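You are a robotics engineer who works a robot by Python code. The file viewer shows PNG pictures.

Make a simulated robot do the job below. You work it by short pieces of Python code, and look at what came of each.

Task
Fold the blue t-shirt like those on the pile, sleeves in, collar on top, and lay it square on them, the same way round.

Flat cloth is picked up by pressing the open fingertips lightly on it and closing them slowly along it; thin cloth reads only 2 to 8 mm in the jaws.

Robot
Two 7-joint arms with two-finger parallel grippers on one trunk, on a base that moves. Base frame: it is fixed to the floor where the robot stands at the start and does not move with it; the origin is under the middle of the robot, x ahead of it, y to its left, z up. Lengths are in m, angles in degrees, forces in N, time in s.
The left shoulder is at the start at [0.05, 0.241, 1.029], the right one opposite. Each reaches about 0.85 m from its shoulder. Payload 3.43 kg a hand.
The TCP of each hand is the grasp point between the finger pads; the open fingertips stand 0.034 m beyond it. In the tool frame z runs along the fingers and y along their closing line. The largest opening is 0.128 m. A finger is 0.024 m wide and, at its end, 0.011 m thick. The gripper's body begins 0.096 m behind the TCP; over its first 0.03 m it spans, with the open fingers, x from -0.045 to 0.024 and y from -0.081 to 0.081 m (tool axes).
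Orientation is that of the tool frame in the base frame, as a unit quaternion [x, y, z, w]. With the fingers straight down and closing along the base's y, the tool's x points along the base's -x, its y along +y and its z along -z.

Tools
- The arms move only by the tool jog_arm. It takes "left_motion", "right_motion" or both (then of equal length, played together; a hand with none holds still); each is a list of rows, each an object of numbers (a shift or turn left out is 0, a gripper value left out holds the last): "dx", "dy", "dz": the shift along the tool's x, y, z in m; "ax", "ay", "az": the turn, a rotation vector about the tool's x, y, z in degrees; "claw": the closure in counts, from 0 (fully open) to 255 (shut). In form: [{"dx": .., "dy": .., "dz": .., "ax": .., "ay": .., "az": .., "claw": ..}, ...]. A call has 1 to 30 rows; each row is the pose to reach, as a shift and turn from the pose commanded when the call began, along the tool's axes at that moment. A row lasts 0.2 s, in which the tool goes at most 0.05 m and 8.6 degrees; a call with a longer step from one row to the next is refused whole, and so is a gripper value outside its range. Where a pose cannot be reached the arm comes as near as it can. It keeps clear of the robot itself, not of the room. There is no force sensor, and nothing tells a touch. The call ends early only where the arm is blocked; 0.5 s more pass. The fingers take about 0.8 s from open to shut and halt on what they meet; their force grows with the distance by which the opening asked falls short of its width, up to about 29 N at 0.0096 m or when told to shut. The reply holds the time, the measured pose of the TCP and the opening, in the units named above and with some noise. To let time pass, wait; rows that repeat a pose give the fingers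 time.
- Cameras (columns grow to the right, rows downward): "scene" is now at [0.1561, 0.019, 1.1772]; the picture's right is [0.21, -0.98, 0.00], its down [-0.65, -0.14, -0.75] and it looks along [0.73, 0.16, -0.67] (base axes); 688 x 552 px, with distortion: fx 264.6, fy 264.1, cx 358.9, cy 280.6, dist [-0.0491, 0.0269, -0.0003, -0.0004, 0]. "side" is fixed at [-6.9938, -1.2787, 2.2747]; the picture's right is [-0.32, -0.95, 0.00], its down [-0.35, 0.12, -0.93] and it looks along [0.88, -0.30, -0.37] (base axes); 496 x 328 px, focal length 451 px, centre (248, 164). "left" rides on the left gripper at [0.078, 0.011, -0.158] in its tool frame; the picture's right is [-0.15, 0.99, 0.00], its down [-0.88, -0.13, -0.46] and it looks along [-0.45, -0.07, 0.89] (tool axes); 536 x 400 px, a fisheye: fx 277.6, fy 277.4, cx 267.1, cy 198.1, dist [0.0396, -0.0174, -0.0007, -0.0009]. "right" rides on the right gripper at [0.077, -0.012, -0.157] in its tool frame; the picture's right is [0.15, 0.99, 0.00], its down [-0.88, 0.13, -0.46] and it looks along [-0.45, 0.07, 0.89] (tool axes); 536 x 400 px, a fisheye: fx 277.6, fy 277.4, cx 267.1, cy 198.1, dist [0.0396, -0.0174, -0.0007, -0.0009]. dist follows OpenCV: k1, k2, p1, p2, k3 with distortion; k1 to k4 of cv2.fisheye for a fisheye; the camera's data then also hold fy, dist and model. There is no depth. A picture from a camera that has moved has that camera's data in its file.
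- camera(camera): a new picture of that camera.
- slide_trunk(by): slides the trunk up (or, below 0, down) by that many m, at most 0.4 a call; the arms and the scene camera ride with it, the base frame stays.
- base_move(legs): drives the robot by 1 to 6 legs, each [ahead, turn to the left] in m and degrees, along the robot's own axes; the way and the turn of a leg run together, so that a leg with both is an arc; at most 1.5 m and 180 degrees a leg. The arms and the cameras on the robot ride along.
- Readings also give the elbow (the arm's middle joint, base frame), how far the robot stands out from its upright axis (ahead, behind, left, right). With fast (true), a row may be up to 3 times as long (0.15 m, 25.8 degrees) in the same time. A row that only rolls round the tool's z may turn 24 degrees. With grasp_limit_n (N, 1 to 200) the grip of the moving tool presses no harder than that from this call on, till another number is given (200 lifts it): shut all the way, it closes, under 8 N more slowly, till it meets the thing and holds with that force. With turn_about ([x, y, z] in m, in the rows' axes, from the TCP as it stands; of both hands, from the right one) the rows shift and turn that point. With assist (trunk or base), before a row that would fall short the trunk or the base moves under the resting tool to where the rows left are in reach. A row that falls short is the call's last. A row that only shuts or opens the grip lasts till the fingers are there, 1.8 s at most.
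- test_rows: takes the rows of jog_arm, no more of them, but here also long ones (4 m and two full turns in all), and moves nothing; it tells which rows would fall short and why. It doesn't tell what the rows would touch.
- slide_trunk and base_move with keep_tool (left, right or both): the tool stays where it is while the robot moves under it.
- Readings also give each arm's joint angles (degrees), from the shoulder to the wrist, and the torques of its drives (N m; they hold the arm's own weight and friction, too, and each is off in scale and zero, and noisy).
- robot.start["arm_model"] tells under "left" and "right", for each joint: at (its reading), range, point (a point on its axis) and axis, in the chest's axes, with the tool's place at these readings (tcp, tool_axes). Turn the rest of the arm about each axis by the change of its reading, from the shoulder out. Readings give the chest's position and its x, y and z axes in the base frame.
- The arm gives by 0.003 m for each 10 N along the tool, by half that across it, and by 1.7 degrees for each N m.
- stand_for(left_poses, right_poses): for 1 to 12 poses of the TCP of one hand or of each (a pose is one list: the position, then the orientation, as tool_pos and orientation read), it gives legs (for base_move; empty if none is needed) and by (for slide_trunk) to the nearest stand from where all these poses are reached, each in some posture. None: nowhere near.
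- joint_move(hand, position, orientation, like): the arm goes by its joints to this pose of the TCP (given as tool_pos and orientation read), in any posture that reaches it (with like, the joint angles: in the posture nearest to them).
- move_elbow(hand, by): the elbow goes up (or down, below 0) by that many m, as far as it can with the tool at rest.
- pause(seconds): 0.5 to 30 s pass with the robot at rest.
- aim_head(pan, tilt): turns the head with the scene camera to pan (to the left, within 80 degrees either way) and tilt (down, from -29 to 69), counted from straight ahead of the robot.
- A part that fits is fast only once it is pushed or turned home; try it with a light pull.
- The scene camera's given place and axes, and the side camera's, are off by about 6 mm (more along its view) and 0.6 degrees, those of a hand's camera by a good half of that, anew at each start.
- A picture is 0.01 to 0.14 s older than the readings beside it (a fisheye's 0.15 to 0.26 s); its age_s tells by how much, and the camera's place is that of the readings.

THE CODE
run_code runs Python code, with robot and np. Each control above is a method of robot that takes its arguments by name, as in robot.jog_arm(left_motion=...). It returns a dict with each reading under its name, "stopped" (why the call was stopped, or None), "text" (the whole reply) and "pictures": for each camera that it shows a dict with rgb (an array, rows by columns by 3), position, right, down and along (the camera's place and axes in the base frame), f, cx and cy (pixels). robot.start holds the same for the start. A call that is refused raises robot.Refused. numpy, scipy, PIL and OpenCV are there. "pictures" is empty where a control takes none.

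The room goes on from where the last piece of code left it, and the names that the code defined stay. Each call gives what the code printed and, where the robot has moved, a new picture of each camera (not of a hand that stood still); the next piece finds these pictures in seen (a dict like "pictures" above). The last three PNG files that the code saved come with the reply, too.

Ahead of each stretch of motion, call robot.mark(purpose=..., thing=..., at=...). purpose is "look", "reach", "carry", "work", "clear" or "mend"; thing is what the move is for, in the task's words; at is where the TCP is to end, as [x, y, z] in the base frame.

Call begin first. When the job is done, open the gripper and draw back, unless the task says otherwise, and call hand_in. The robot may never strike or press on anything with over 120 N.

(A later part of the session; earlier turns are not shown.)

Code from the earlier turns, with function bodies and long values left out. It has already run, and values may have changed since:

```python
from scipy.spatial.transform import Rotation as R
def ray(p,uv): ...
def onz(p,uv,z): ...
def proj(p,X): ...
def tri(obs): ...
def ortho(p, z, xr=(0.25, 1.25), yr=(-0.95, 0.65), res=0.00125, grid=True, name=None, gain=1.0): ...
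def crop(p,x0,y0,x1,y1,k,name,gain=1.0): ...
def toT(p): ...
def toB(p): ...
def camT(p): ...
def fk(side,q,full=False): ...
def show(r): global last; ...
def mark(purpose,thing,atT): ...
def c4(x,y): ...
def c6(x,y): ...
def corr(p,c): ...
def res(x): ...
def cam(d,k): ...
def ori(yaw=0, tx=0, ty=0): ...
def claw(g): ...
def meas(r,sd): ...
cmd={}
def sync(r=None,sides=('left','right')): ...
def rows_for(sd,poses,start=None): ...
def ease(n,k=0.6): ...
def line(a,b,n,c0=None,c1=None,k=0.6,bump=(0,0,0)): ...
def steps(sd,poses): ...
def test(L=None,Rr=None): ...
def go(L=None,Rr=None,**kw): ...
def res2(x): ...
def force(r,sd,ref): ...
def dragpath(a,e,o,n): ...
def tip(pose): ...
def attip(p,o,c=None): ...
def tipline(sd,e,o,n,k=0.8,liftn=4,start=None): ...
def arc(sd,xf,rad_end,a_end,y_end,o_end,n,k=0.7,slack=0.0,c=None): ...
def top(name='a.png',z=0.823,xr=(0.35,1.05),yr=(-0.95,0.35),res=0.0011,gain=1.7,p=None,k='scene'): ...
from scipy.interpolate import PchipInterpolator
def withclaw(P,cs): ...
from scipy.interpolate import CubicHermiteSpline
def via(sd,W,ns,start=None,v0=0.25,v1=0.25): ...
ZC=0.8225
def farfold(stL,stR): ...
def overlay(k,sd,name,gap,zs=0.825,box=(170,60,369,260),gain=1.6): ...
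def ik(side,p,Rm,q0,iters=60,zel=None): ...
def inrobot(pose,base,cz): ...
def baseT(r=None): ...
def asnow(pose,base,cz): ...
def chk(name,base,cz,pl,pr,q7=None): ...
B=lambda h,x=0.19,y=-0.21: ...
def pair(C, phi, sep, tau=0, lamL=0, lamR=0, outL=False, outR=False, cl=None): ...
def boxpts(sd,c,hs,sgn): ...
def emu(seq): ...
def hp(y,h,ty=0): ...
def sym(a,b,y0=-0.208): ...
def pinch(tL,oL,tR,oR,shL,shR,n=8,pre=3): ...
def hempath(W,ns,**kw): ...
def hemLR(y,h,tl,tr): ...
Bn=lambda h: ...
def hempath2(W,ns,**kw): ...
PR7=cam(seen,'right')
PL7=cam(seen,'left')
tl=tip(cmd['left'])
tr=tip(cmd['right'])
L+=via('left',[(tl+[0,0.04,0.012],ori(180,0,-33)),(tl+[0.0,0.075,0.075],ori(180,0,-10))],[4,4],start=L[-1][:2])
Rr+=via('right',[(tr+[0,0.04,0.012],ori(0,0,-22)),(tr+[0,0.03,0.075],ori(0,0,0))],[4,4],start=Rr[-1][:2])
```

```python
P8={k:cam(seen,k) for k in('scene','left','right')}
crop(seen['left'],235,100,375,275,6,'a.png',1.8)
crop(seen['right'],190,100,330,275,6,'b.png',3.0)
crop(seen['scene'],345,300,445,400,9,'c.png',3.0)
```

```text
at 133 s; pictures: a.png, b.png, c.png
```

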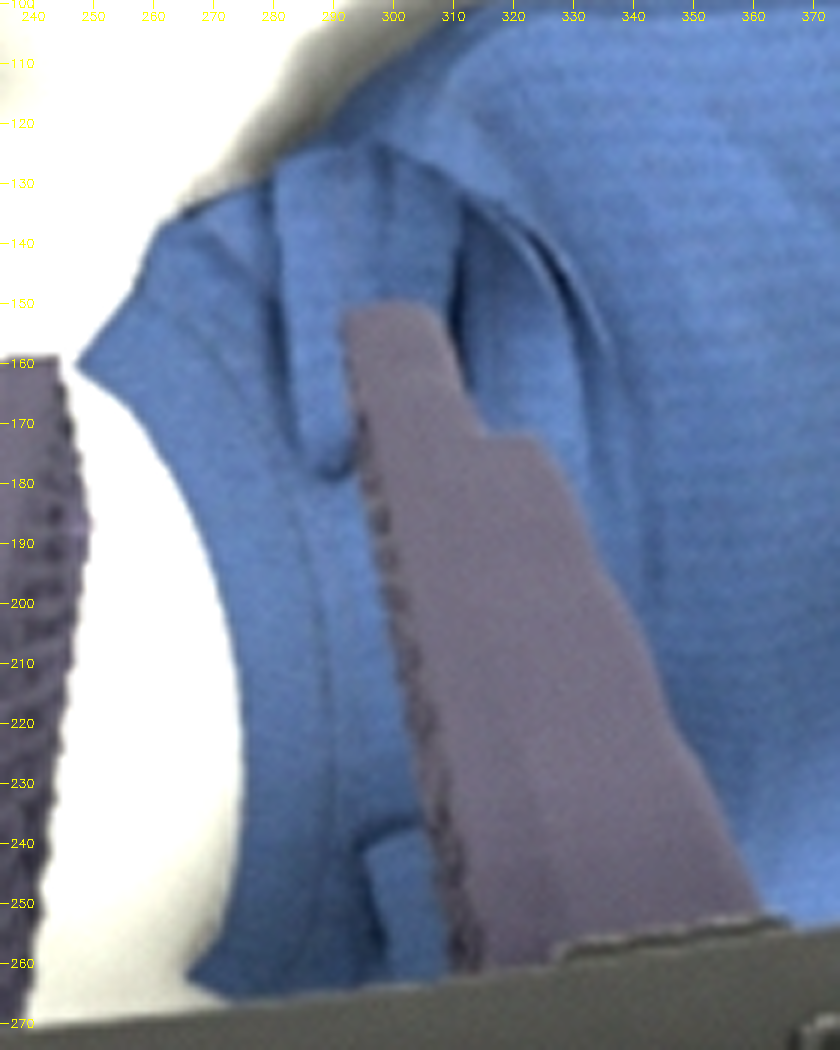

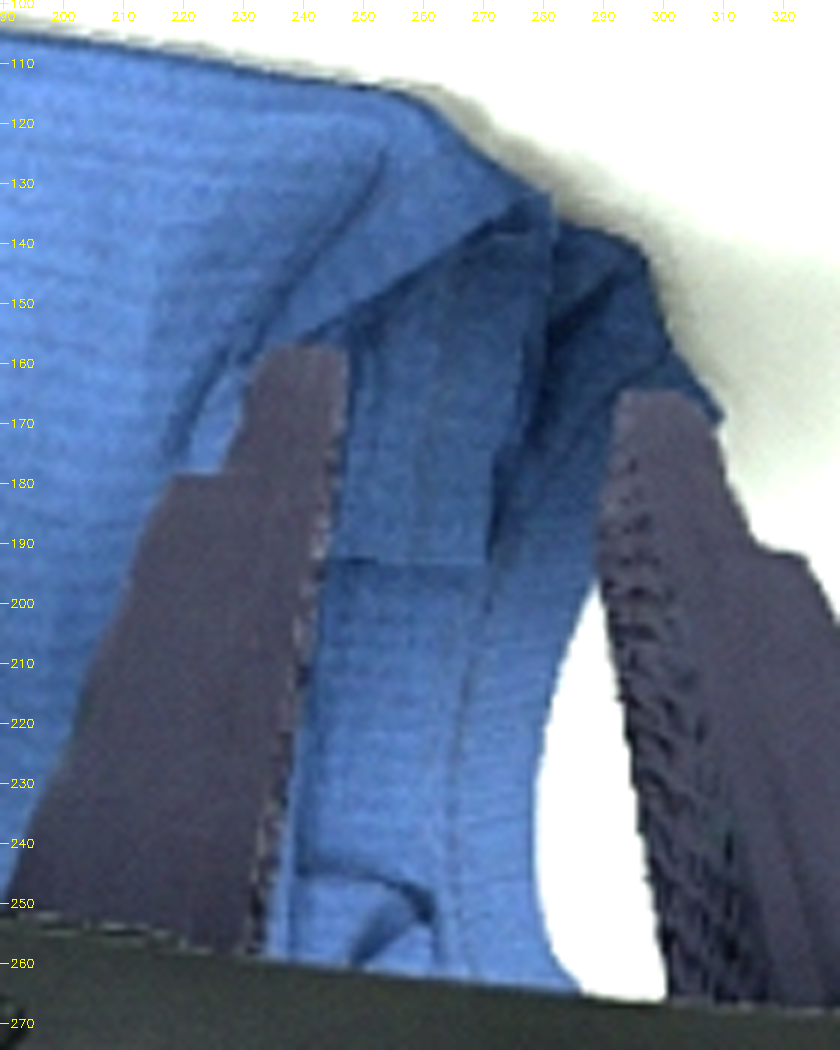

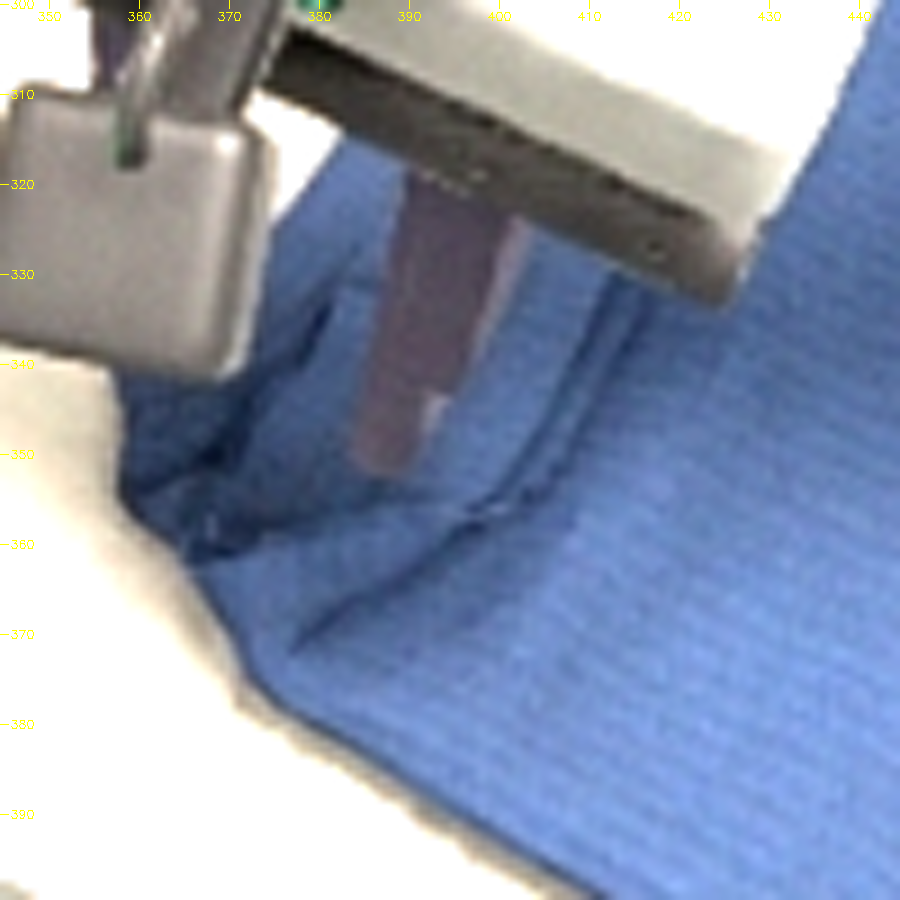

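```python
print('near flap corner',tri([(P8['scene'],(381.5,331)),(P8['right'],(271,193.5)),(P8['left'],(294.5,241))]))
print('far flap corner',tri([(P8['right'],(261,252)),(P8['left'],(286,179))]))
print('near hem corner',tri([(P8['scene'],(365,361)),(P8['right'],(281,131))]))
print('near collar tip',tri([(P8['left'],(265.5,262)),(P8['right'],(310,170))]))
print('near crease end',tri([(P8['scene'],(377,372)),(P8['right'],(253.5,123))]))
print('edges',tri([(P8['scene'],(406,354)),(P8['right'],(222,165))]))
cz=1.22; Bc=lambda h:(0.185,-0.209,h); lam=(6,6); sep=0.186
pre=(Bc(19.5),cz,attip([0.62,0.13,0.95],ori(180,0)),attip([0.56,-0.10,0.90],ori(0,0)))
pre2=(Bc(19.5),cz,attip([0.50,0.08,0.93],ori(180,0)),attip([0.70,-0.08,0.90],ori(0,0)))
for hh in(-58,-64,-70):
    seq=[pre,pre2,(Bc(19.5),cz,*pair([0.601,-0.07,ZC+0.06],180,sep,-10,*lam)),(Bc(19.5),cz,*pair([0.601,-0.07,ZC],180,sep,-10,*lam)),(Bc(19.5),cz,*pair([0.605,-0.14,ZC+0.2],180,sep,0,*lam)),(Bc(19.5),cz,*pair([0.62,-0.14,ZC+0.35],175,sep,15,*lam)),
      (Bc(19.5),cz,*pair([0.68,-0.08,ZC+0.385],135,sep,35,*lam)),(Bc(19.5),cz,*pair([0.78,0.0,ZC+0.385],95,sep,55,*lam)),
      (Bc(hh),cz,*pair([0.621,-0.87,0.875+0.30],0,sep,68,*lam)),(Bc(hh),cz,*pair([0.621,-0.74,0.875+0.16],0,sep,58,*lam)),(Bc(hh),cz,*pair([0.621,-0.60,0.875+0.035],0,sep,48,*lam)),(Bc(hh),cz,*pair([0.621,-0.53,0.875+0.05],0,sep,30,*lam))]
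    print(hh); emu(seq)
```

```text
near flap corner (array([ 0.56229514, -0.06219193,  0.83319204]), [0.0018, 0.0001, 0.0017])
far flap corner (array([ 0.65465248, -0.0628289 ,  0.83398826]), [0.0001, 0.0001])
near hem corner (array([ 0.47201705, -0.06745366,  0.88068347]), [0.001, 0.001])
near collar tip (array([ 0.5287288 , -0.01923216,  0.82205104]), [0.0013, 0.0013])
near crease end (array([ 0.47186397, -0.09408168,  0.85963664]), [0.0, 0.0])
edges (array([ 0.53454398, -0.12576391,  0.83823426]), [0.0036, 0.0036])
-58
L 12 (np.float64(0.2144), np.float64(44.5))
R 12 (np.float64(0.2144), np.float64(44.5))
every row is in reach
-64
L 12 (np.float64(0.2144), np.float64(44.5))
R 12 (np.float64(0.2144), np.float64(44.5))
right hand would fall short: row 11, 12 (row 11: the arm would meet the robot's body; short by 0.113 m and 7.0 degrees; no clear posture reaches the last pose from here; it does with the tool turned by [6.0, 12.0, 6.0] degrees about the base axes; with assist the robot looks for a place from which the rows are in reach)
-70
L 12 (np.float64(0.2398), np.float64(44.5))
R 12 (np.float64(0.2339), np.float64(44.5))
right hand would fall short: row 9, 10, 11, 12 (row 9: the arm would meet the robot's body; short by 0.035 m and 2.0 degrees; no clear posture reaches the last pose from here; it does with the tool turned by [9.0, 26.0, 13.0] degrees about the base axes; with assist the robot looks for a place from which the rows are in reach)
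at 133 s; pictures: scene, side
```

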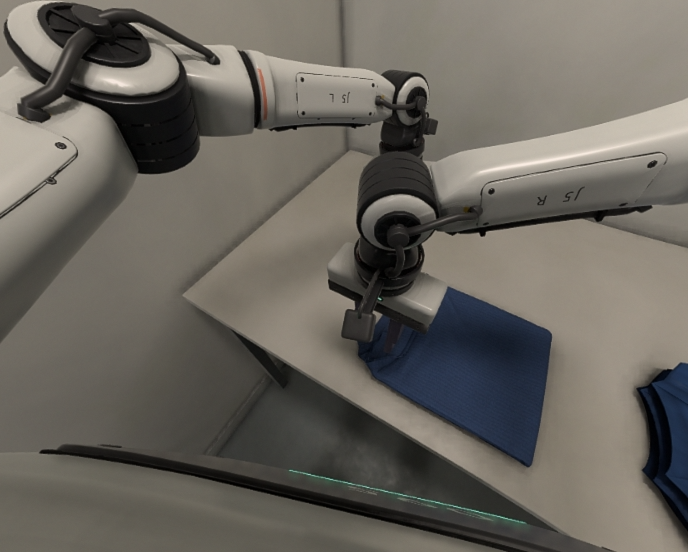

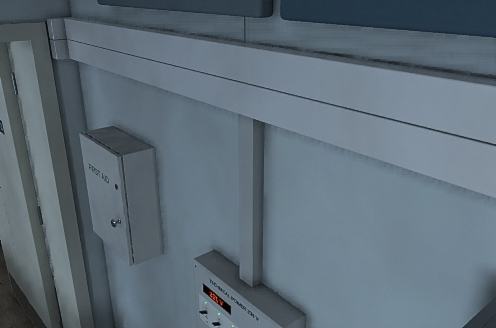

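```python
cmd['left']=(cmd['left'][0]+[0.0005,-0.001,0],cmd['left'][1]); cmd['right']=(cmd['right'][0]+[-0.0003,-0.0028,0],cmd['right'][1])
L=via('left',[([0.69,0.10,0.95],ori(180,0,-8)),([0.64,0.125,0.95],ori(180,0,-8)),([0.52,0.11,0.94],ori(180,0,-5)),([0.50,0.04,0.92],ori(180,4,-8))],[6,4,10,5])
Rr=via('right',[([0.512,-0.138,0.878],ori(0,0)),([0.514,-0.136,0.846],ori(0,0)),([0.540,-0.098,0.844],ori(0,0)),([0.600,-0.082,0.843],ori(0,0)),([0.655,-0.082,0.844],ori(0,0)),([0.695,-0.066,0.847],ori(0,0)),([0.71,-0.075,0.91],ori(0,-4,-8))],[5,3,3,4,3,3,4])
Rr=withclaw(Rr,[245]); L=withclaw(L,[claw(0.05)])
if test(L,Rr):
    mark('mend','blue t-shirt, smooth the hem',Rr[-5][0])
    r=go(L,Rr)
    p=top(xr=(0.40,0.85),yr=(-0.45,0.1),res=0.0005,z=0.833)
    top('b.png',0.833,xr=(0.40,0.85),yr=(-0.45,0.1),res=0.0005,k='right',gain=2.2)
    top('c.png',0.833,xr=(0.40,0.85),yr=(-0.45,0.1),res=0.0005,k='left',gain=1.5)
```

```text
L 25 (np.float64(0.029), np.float64(1.0))
R 25 (np.float64(0.0234), np.float64(2.2))
every row is in reach
t 138.7 stopped None
left T [0.4985 0.0464 0.9518] z [ 0.073 -0.141 -0.987] y [-0.001 -0.99   0.142] gap 0.0503 elbowT [0.304 0.296 1.298]
   q [111.6, 42.1, -121.8, 121.8, -83.2, 58.4, 54.2] tau [11.96, -1.11, 6.04, -0.75, 0.11, -0.05, 0.11]
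right T [ 0.7122 -0.0685  0.9456] z [-0.072 -0.133 -0.989] y [-0.004  0.991 -0.133] gap 0.004 elbowT [ 0.602 -0.307  1.228]
   q [92.3, 1.2, -104.9, 51.5, -77.9, 88.6, -111.8] tau [12.51, -0.42, 6.82, -2.06, -0.11, 0.07, 0.04]
baseT [ 0.185 -0.209] 19.5 chest z 1.2193 out [0.62, 0.28, 0.506, 0.299] head [9.9, 54.0]
EXTRA {"left joints allow a turn about the tool's z of": [220.0, -120.0], "right joints allow a turn about the tool's z of": [290.0, -60.0]}
  err left [ 0.9  1.7 -1.8] [-0.15 -0.17  0.22]
  err right [-0.2  1.8  2. ] [ 0.37  0.12 -0.05]
at 139 s; pictures: scene, right, left, side, a.png, b.png, c.png
```

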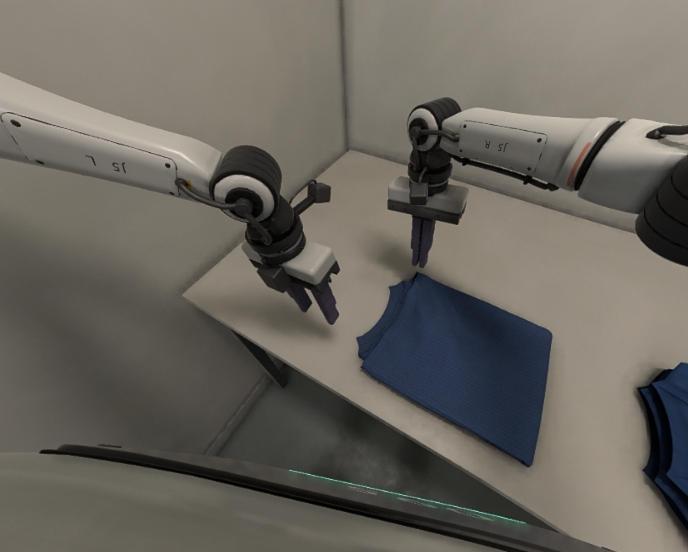

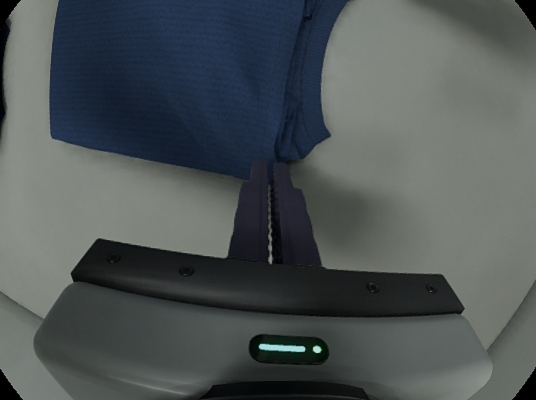

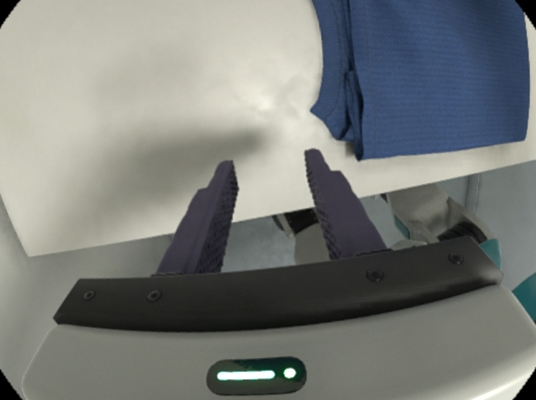

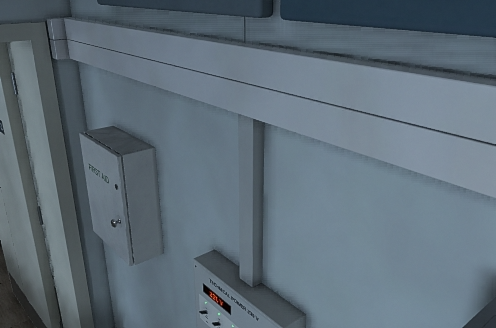

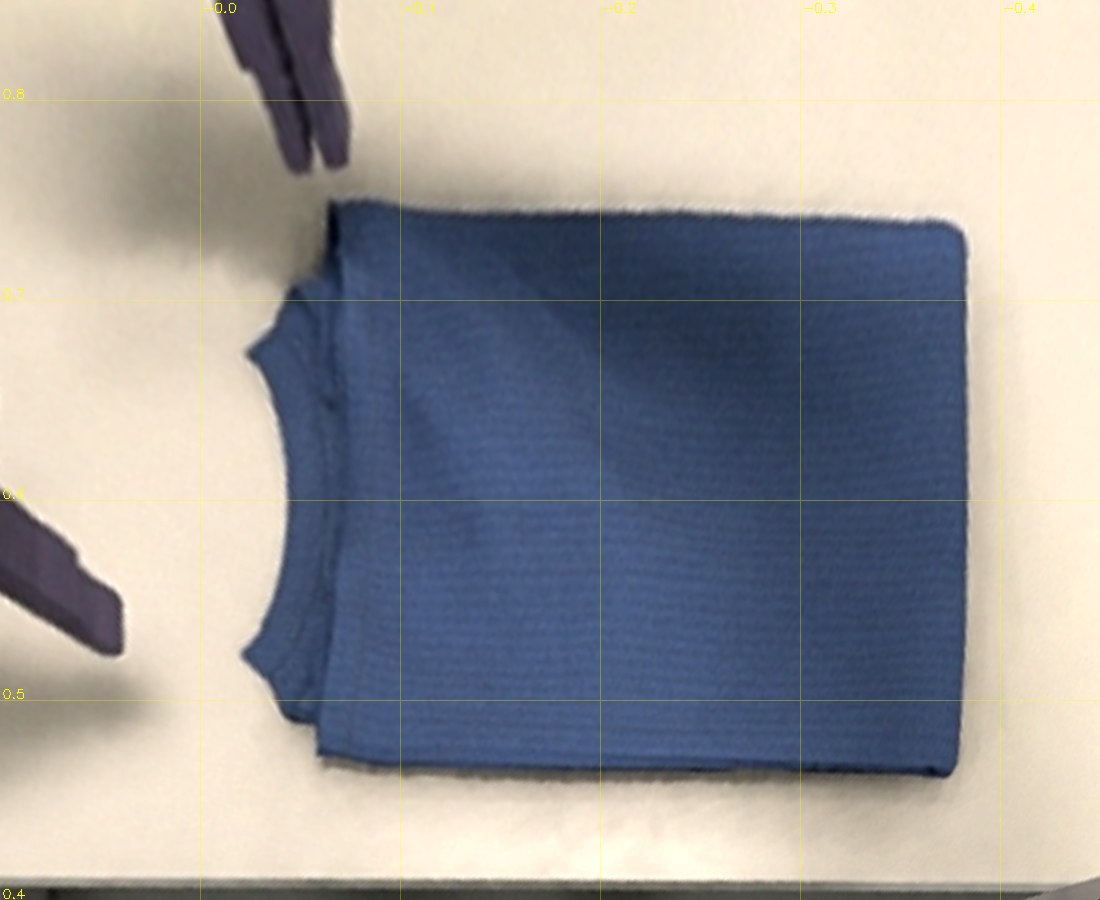

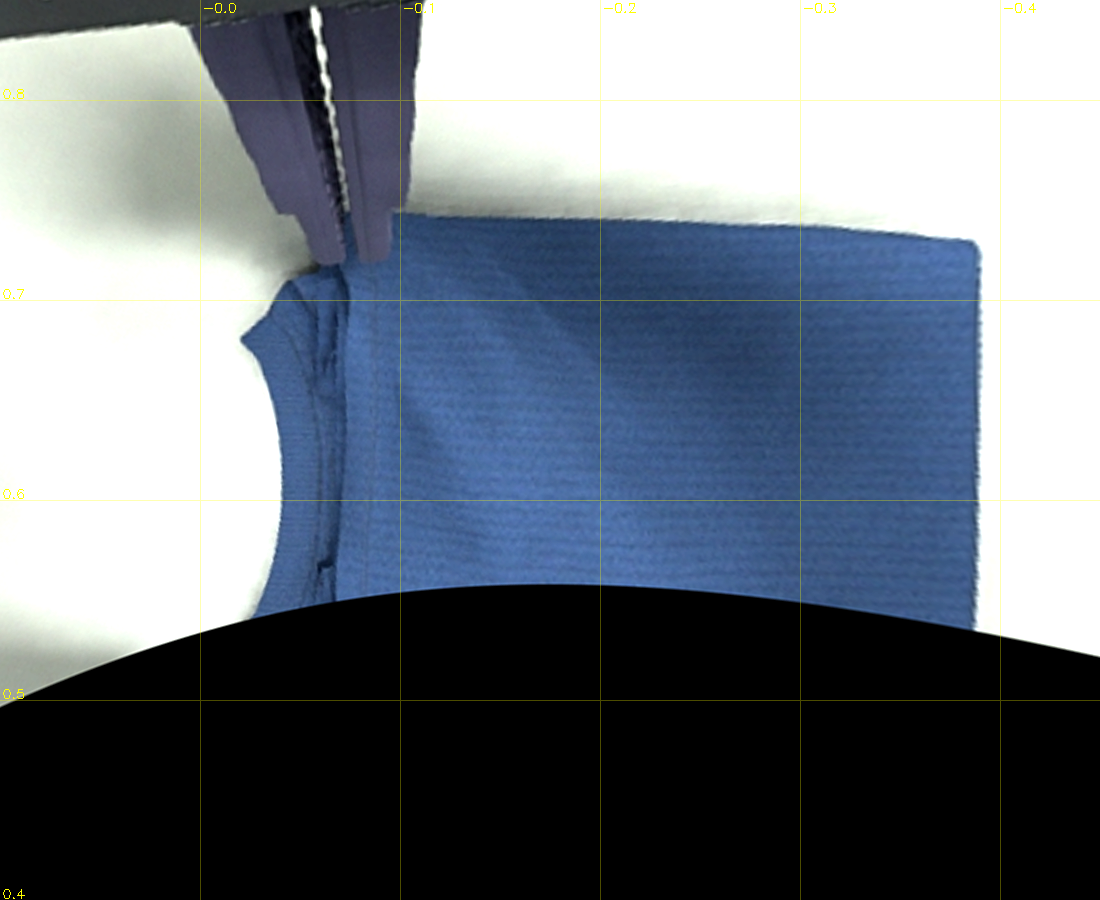

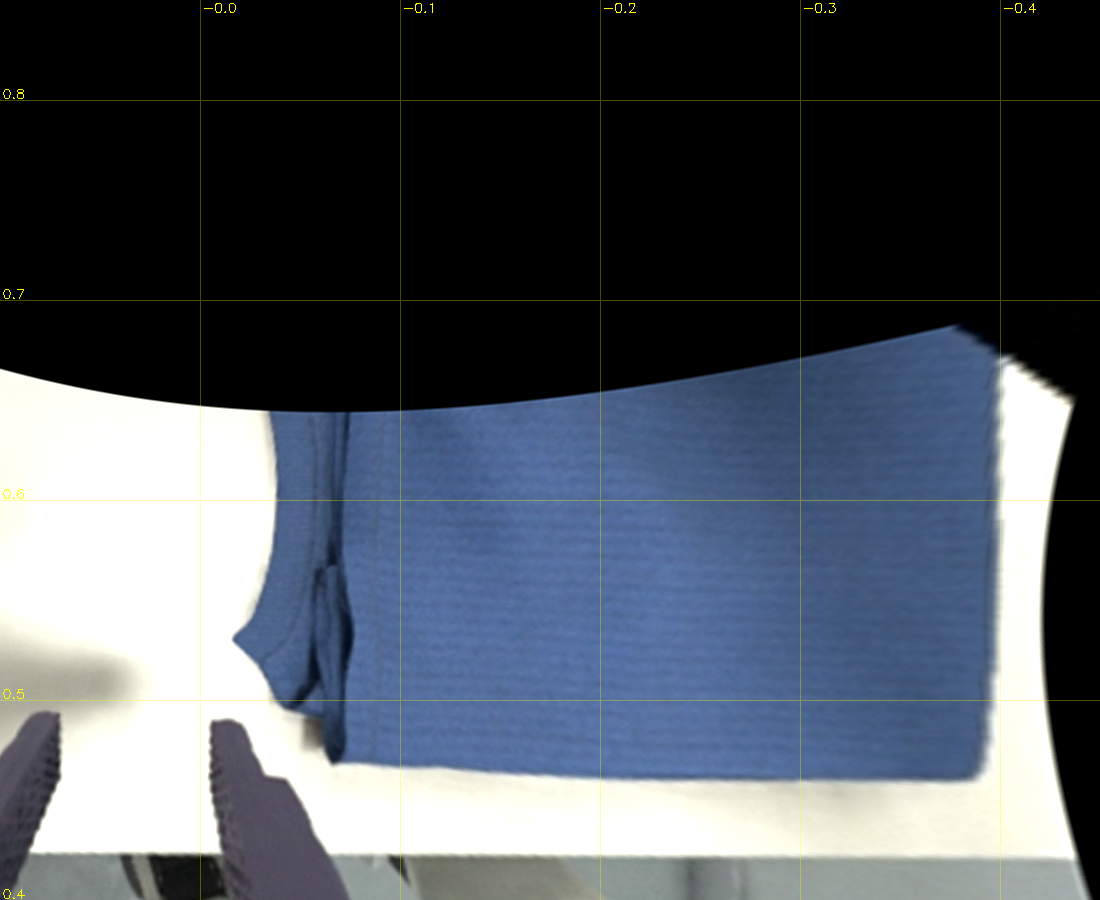

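```python
sep=0.178; lam=(7.5,7.5); XC=0.602
def lowest(o,gap,outer_sign):
    # lowest corner of the outer (+Y) fingertip, relative to the tip centre
    ys=o.apply([0,1,0])[1]; sg=np.sign(ys)*outer_sign
    P=np.array([o.apply([x,sg*(gap/2+y),0]) for x in(-.012,.012) for y in(0,.009)]); return P[np.argmin(P[:,2])]
def shoulder(y,gap,dz,cl=None):
    o=pair([XC,y,0],180,sep,-12,*lam)[0][1]
    return pair([XC,y,ZC+dz-lowest(o,gap,1)[2]],180,sep,-12,*lam,cl=cl)
a,b=shoulder(-0.076,0.046,0.022)
L=via('left',[(tip(a)+[0,0.012,0.025],a[1]),(tip(a),a[1])],[6,3]); Rr=via('right',[(tip(b)+[0.004,0.002,0.025],b[1]),(tip(b),b[1])],[6,3])
L=withclaw(L,[claw(0.046)]);Rr=withclaw(Rr,[claw(0.046)])
if test(L,Rr):
    mark('reach','blue t-shirt, both shoulders with the hem',L[-1][0])
    r=go(L,Rr)
    overlay('left','left','a.png',0.046,zs=0.828,gain=1.5); overlay('right','right','b.png',0.046,zs=0.828,gain=2.4)
```

```text
L 9 (np.float64(0.0242), np.float64(0.9))
R 9 (np.float64(0.0102), np.float64(0.9))
every row is in reach
t 141.7 stopped None
left T [ 0.5085 -0.0688  0.8842] z [ 0.131 -0.21  -0.969] y [-0.004 -0.977  0.211] gap 0.0463 elbowT [0.394 0.228 1.264]
   q [100.6, 22.4, -122.3, 118.8, -100.8, 47.1, 79.4] tau [12.01, 0.76, 5.68, 0.08, 0.03, -0.21, 0.03]
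right T [ 0.696  -0.0685  0.8859] z [-0.138 -0.2   -0.97 ] y [-0.005  0.98  -0.201] gap 0.046 elbowT [ 0.587 -0.274  1.187]
   q [85.2, -4.8, -107.1, 41.4, -78.4, 89.3, -114.7] tau [12.53, -1.3, 5.94, -1.72, -0.09, 0.14, 0.04]
baseT [ 0.185 -0.209] 19.5 chest z 1.2189 out [0.627, 0.28, 0.411, 0.296] head [9.9, 54.0]
EXTRA {"left joints allow a turn about the tool's z of": [250.0, -100.0], "right joints allow a turn about the tool's z of": [290.0, -50.0]}
  err left [-0.   0.2 -1.5] [-0.18 -0.09 -0.24]
  err right [0.5 0.5 0.2] [0.39 0.46 0.2 ]
at 142 s; pictures: scene, right, left, side, a.png, b.png
```

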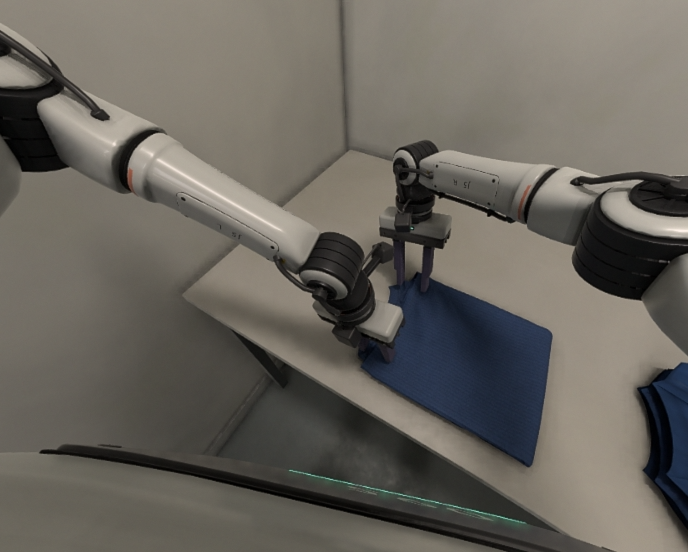

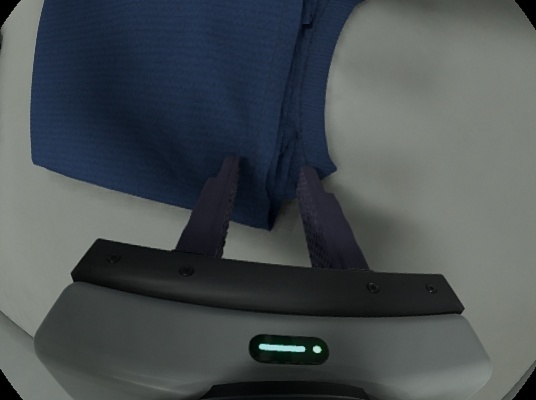

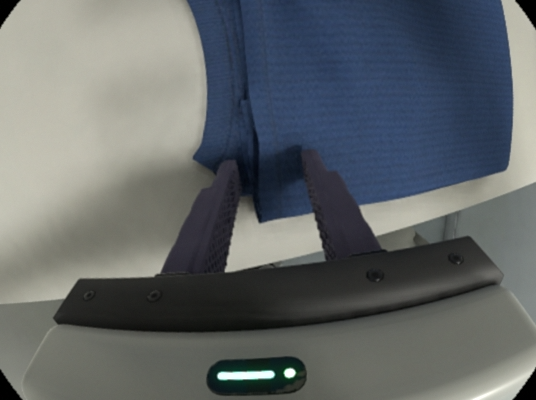

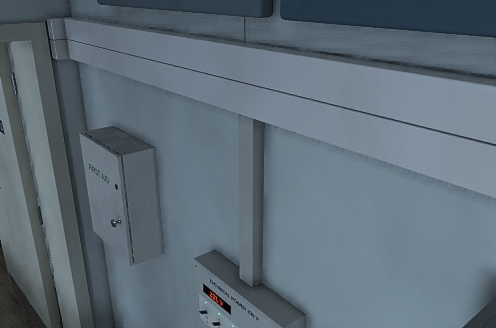

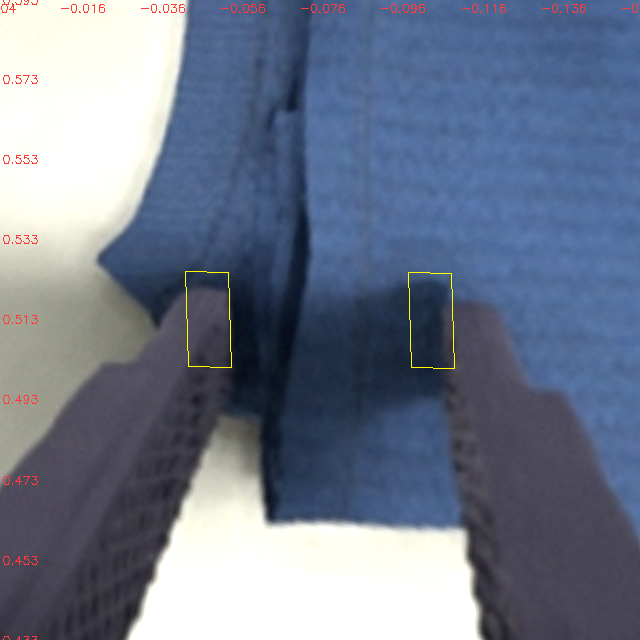

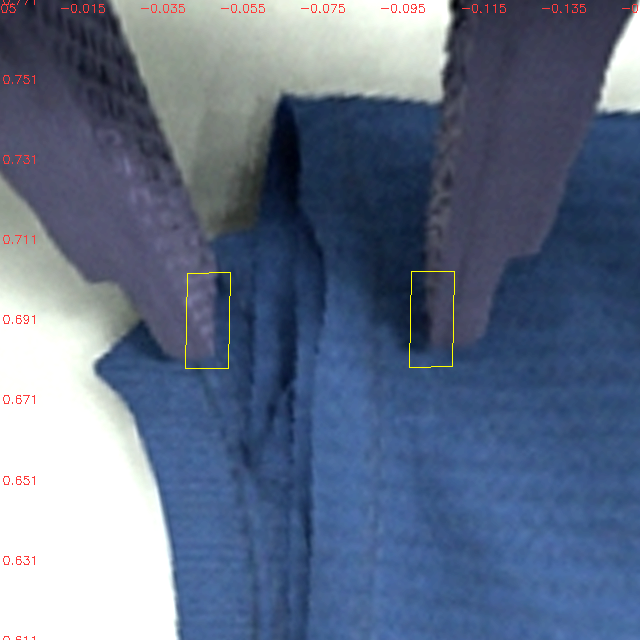

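```python
ref=last
g0=0.051; y0=-0.079; dzL=-0.0025; dzR=-0.004
def sh2(y,gap,cl=None,up=0): return shoulder(y,gap,dzL+up,cl)[0],shoulder(y,gap,dzR+up,cl)[1]
seq=[sh2(y0,g0,claw(g0),0.018),sh2(y0,g0,None,0.010),sh2(y0,g0,None,0.004),sh2(y0,g0,None,0.0005),sh2(y0,g0)]
n=8; gs=[g0]+[g0*(1-i/n) for i in range(1,n+1)]+[0,0]
for i in range(1,n+3):
    g=max(gs[max(i-1,0)],0.012)
    seq.append(sh2(y0-(g0-g)/2-0.0003*i,g,claw(gs[i]) if i<=n else None))
L=[a for a,b in seq]; Rr=[b for a,b in seq]
if test(L,Rr):
    r=go(L,Rr)
    print(force(r,'left',ref),force(r,'right',ref))
    pl_=robot.camera(camera='left')['pictures']['left']; pr_=robot.camera(camera='right')['pictures']['right']
    crop(pl_,170,60,369,260,4,'a.png',1.6); crop(pr_,170,60,369,260,4,'b.png',2.6)
```

```text
L 15 (np.float64(0.008), np.float64(0.0))
R 15 (np.float64(0.0081), np.float64(0.0))
every row is in reach
t 149.8 stopped None
left T [ 0.5107 -0.0925  0.8621] z [ 0.138 -0.211 -0.968] y [-0.009 -0.977  0.212] gap 0.0076 elbowT [0.409 0.207 1.24 ]
   q [96.0, 17.6, -122.0, 115.7, -106.2, 47.1, 84.4] tau [9.0, 0.12, 2.16, 1.53, 0.44, 0.28, 0.11]
right T [ 0.6953 -0.0896  0.8599] z [-0.136 -0.2   -0.97 ] y [-0.003  0.979 -0.202] gap 0.0082 elbowT [ 0.599 -0.295  1.183]
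   q [84.3, -0.8, -110.4, 47.0, -77.6, 85.2, -113.3] tau [8.53, -0.1, 2.7, -1.67, -0.39, 0.05, 0.07]
baseT [ 0.185 -0.209] 19.5 chest z 1.2205 out [0.619, 0.28, 0.384, 0.297] head [9.9, 54.0]
EXTRA {"left joints allow a turn about the tool's z of": [270.0, -140.0], "right joints allow a turn about the tool's z of": [290.0, -60.0]}
  err left [2.1 2.  4.5] [-0.25 -0.56 -0.42]
  err right [-0.2  4.9  3.8] [0.37 0.33 0.08]
[ 2.2 -0.7  8.7] [0.5 2.4 9.6]
at 150 s; pictures: scene, right, left, side, a.png, b.png
```

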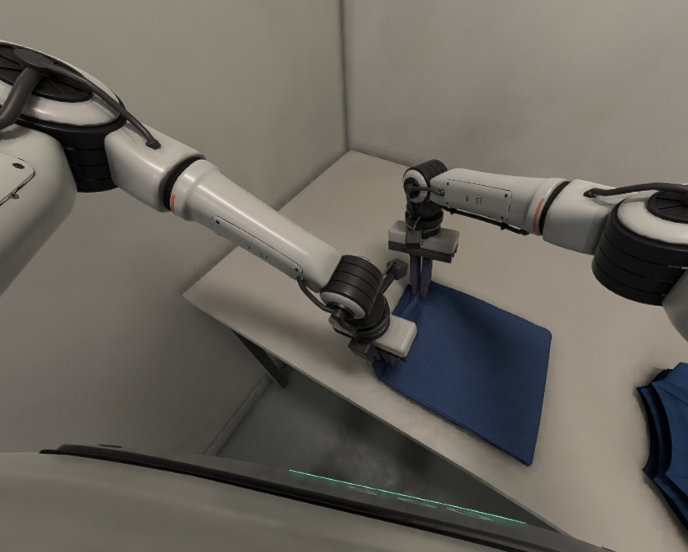

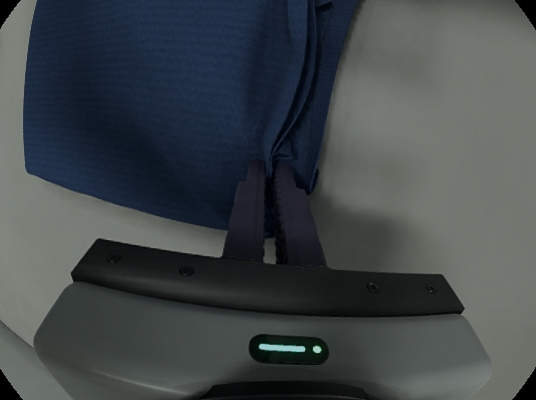

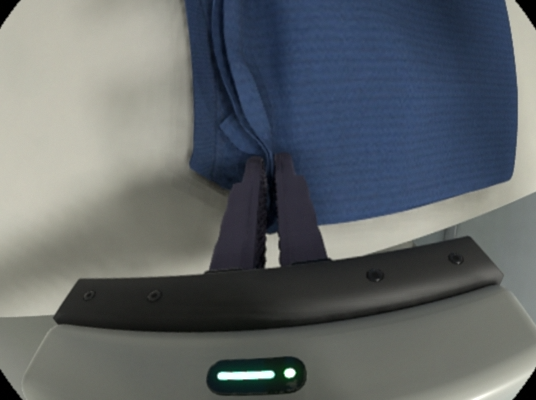

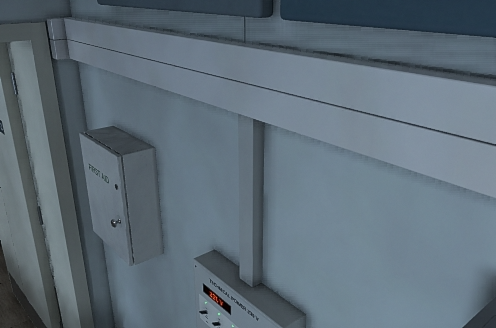

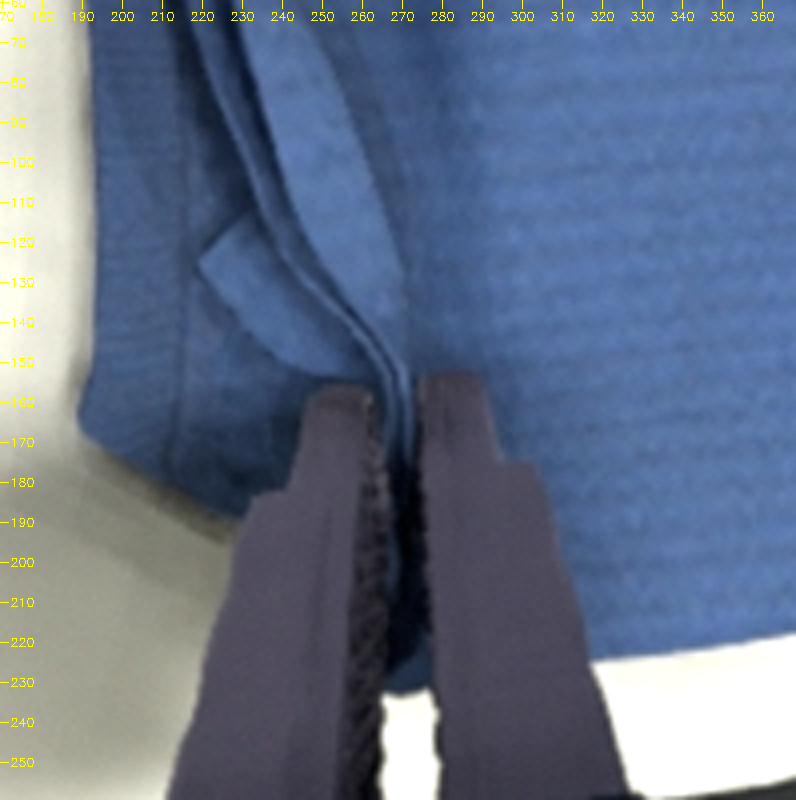

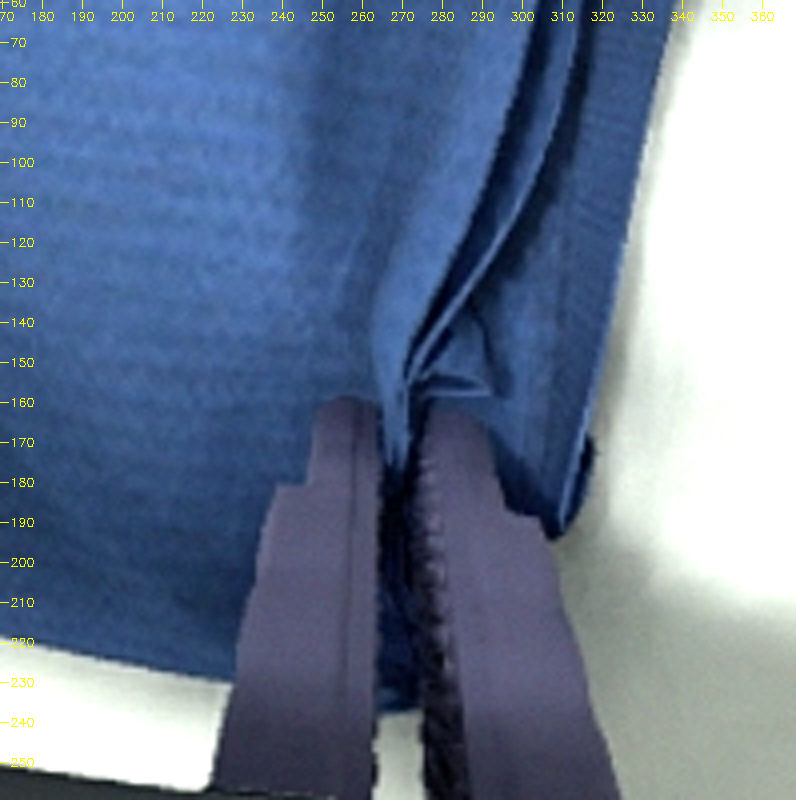

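```python
def ppath(W,ns,v0=0.25,v1=0.25,start=None):
    # W: list of (C,phi,tau); rigid pair motion
    c0=start or PST; A=np.array([list(c0[0])+[c0[1],c0[2]]]+[list(c)+[ph,ta] for c,ph,ta in W],float)
    T=np.r_[0,np.cumsum(ns)]; D=PchipInterpolator(T,A).derivative()(T); D[0]=v0*(A[1]-A[0])/ns[0]; D[-1]=v1*(A[-1]-A[-2])/ns[-1]
    f=CubicHermiteSpline(T,A,D); P=[pair(f(t)[:3],f(t)[3],sep,f(t)[4],*lam) for t in range(1,T[-1]+1)]
    return [a for a,b in P],[b for a,b in P]
PST=((tip(cmd['left'])+tip(cmd['right']))/2,180,-12); print(PST)
W=[([XC,-0.112,0.905],180,-10)]
L,Rr=ppath(W,[7])
if test(L,Rr):
    mark('carry','blue t-shirt, folded, onto the pile',[0.71,-0.58,0.93])
    r=go(L,Rr); PST=W[-1]
    pl_=robot.camera(camera='left')['pictures']['left']; pr_=robot.camera(camera='right')['pictures']['right']
    crop(pl_,170,60,369,260,4,'a.png',1.6); crop(pr_,170,60,369,260,4,'b.png',2.6)
    crop(robot.camera(camera='scene')['pictures']['scene'],330,230,570,480,4,'c.png',2.2)
```

```text
(array([ 0.602     , -0.1015    ,  0.82390076]), 180, -12)
L 7 (np.float64(0.016), np.float64(0.4))
R 7 (np.float64(0.016), np.float64(0.4))
every row is in reach
t 151.7 stopped None
left T [ 0.5078 -0.1059  0.9379] z [ 0.135 -0.177 -0.975] y [-0.009 -0.984  0.177] gap 0.0073 elbowT [0.406 0.203 1.295]
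   q [105.8, 16.5, -115.2, 119.5, -93.4, 53.7, 83.5] tau [12.3, 1.7, 5.77, -0.02, 0.05, -0.09, 0.13]
right T [ 0.6961 -0.1045  0.9391] z [-0.133 -0.167 -0.977] y [-0.004  0.986 -0.168] gap 0.0075 elbowT [ 0.609 -0.336  1.229]
   q [93.0, 7.2, -106.7, 60.3, -75.1, 89.1, -109.2] tau [12.52, -1.14, 7.47, -2.58, -0.11, 0.16, 0.0]
baseT [ 0.185 -0.209] 19.5 chest z 1.2211 out [0.611, 0.28, 0.376, 0.332] head [9.9, 54.0]
EXTRA {"left joints allow a turn about the tool's z of": [250.0, -90.0], "right joints allow a turn about the tool's z of": [290.0, -60.0]}
  err left [-0.7  0.2 -0.3] [-0.21 -0.34 -0.48]
  err right [0.7 1.7 0.9] [0.34 0.19 0.18]
at 152 s; pictures: scene, right, left, side, a.png, b.png, c.png
```

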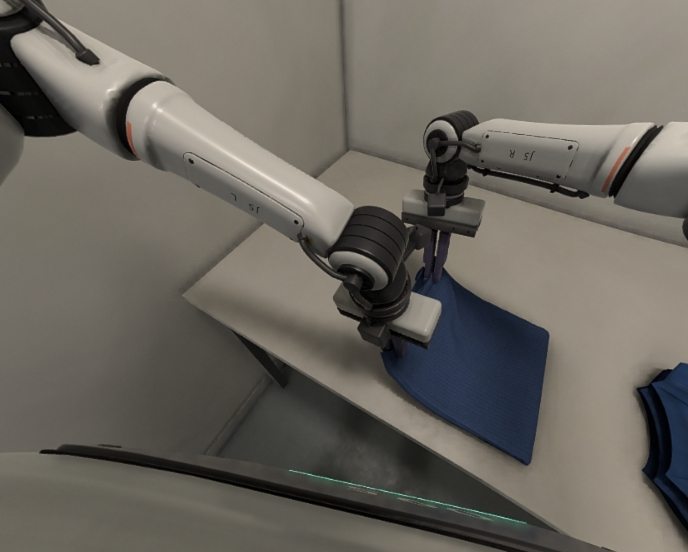

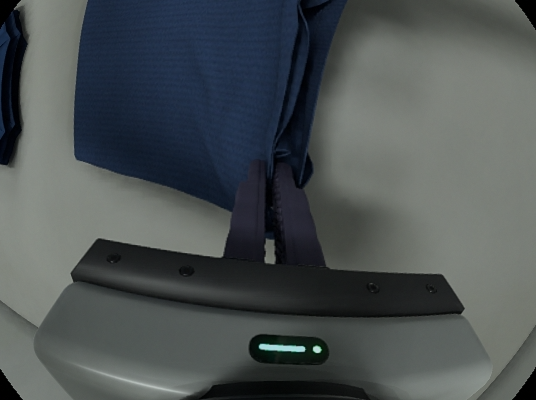

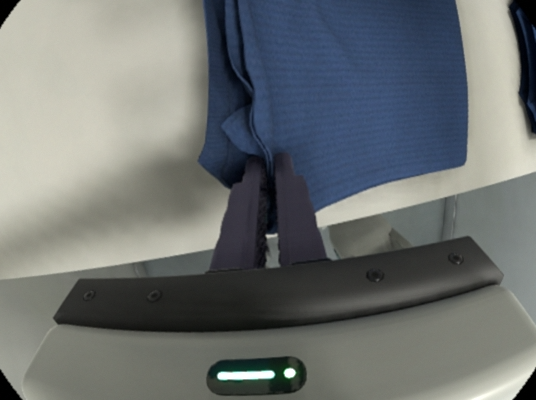

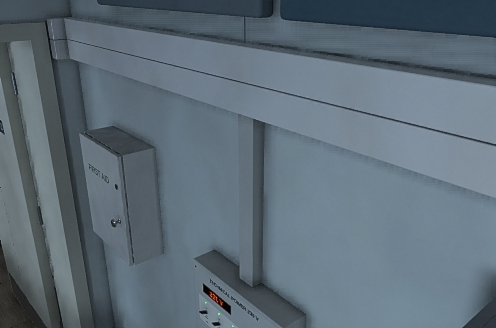

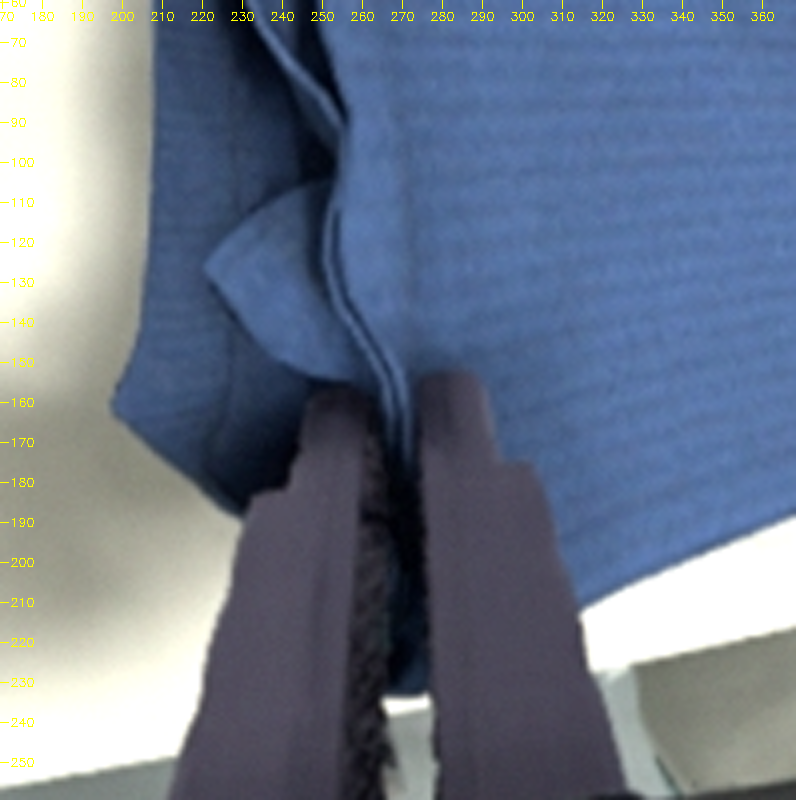

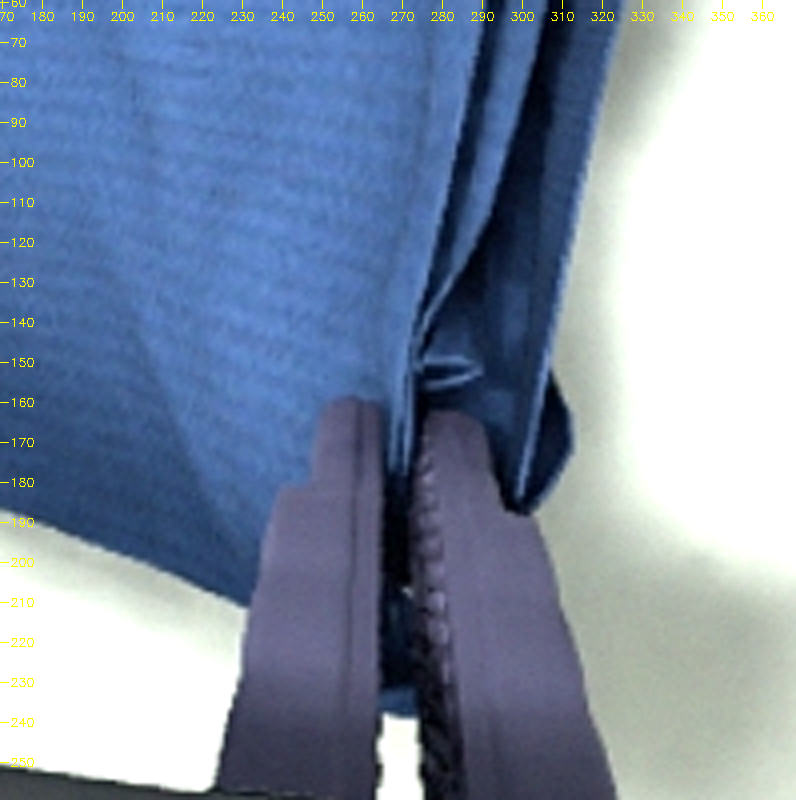

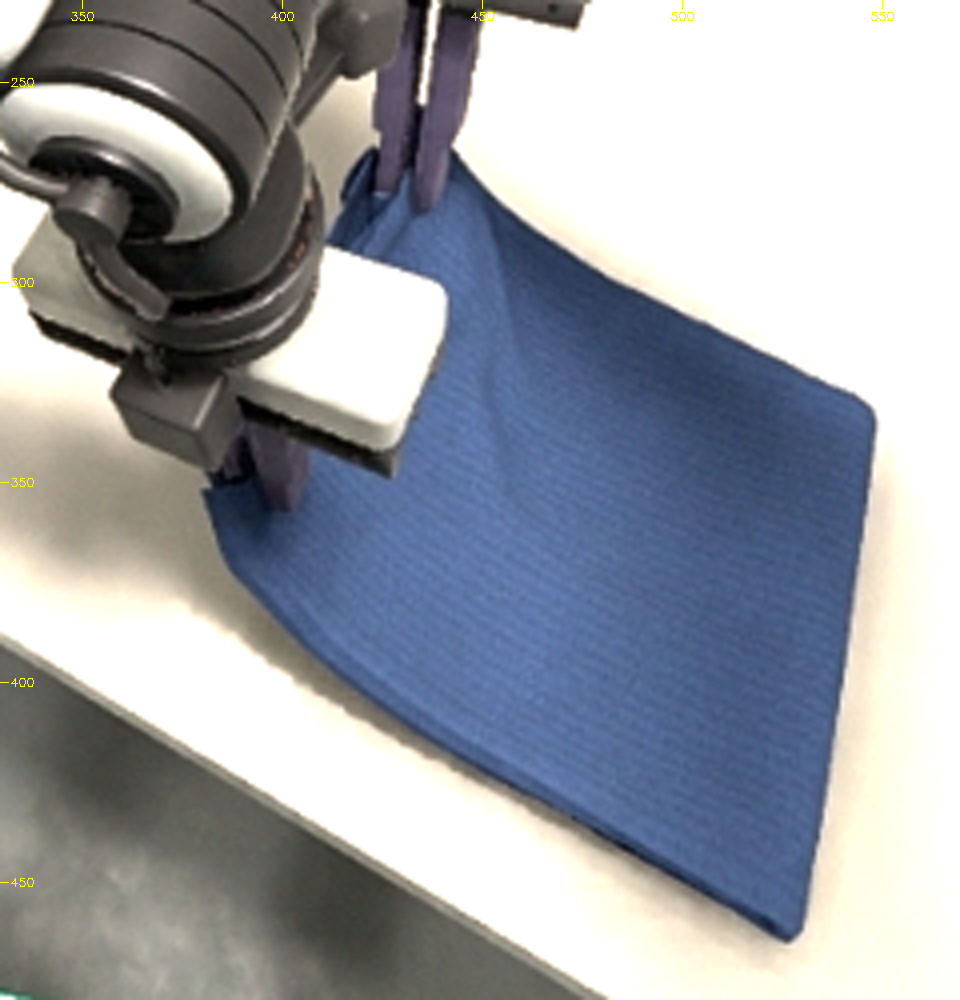

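```python
W=[([0.605,-0.17,1.04],180,-2),([0.615,-0.185,1.15],178,10),([0.66,-0.13,1.205],150,28),([0.765,-0.01,1.215],108,50)]
L,Rr=ppath(W,[7,6,7,10])
if test(L,Rr):
    r=go(L,Rr); PST=W[-1]
```

```text
L 30 (np.float64(0.0275), np.float64(5.9))
R 30 (np.float64(0.0266), np.float64(5.9))
every row is in reach
t 158.3 stopped None
left T [0.7115 0.0727 1.2368] z [ 0.762  0.115 -0.637] y [-0.611 -0.196 -0.767] gap 0.0073 elbowT [0.32  0.26  1.364]
   q [121.9, 33.3, -98.6, 102.4, -106.6, 67.7, -19.1] tau [13.64, 0.49, 6.6, -2.61, -0.96, -0.32, 0.05]
right T [ 0.7705 -0.1042  1.2372] z [ 0.677  0.362 -0.641] y [0.615 0.2   0.763] gap 0.0069 elbowT [ 0.578 -0.489  1.367]
   q [123.8, 33.2, -100.5, 103.1, -106.1, 68.4, -16.1] tau [9.8, -0.89, 9.16, -4.24, -0.85, -0.4, 0.06]
baseT [ 0.185 -0.209] 19.5 chest z 1.2206 out [0.625, 0.28, 0.457, 0.457] head [9.9, 54.0]
EXTRA {"left joints allow a turn about the tool's z of": [150.0, -230.0], "right joints allow a turn about the tool's z of": [230.0, -160.0]}
  err left [-0.1  1.8  0.1] [0.26 0.02 0.12]
  err right [1.2 2.6 0.5] [0.07 0.35 0.18]
at 158 s; pictures: scene, right, left, side
```

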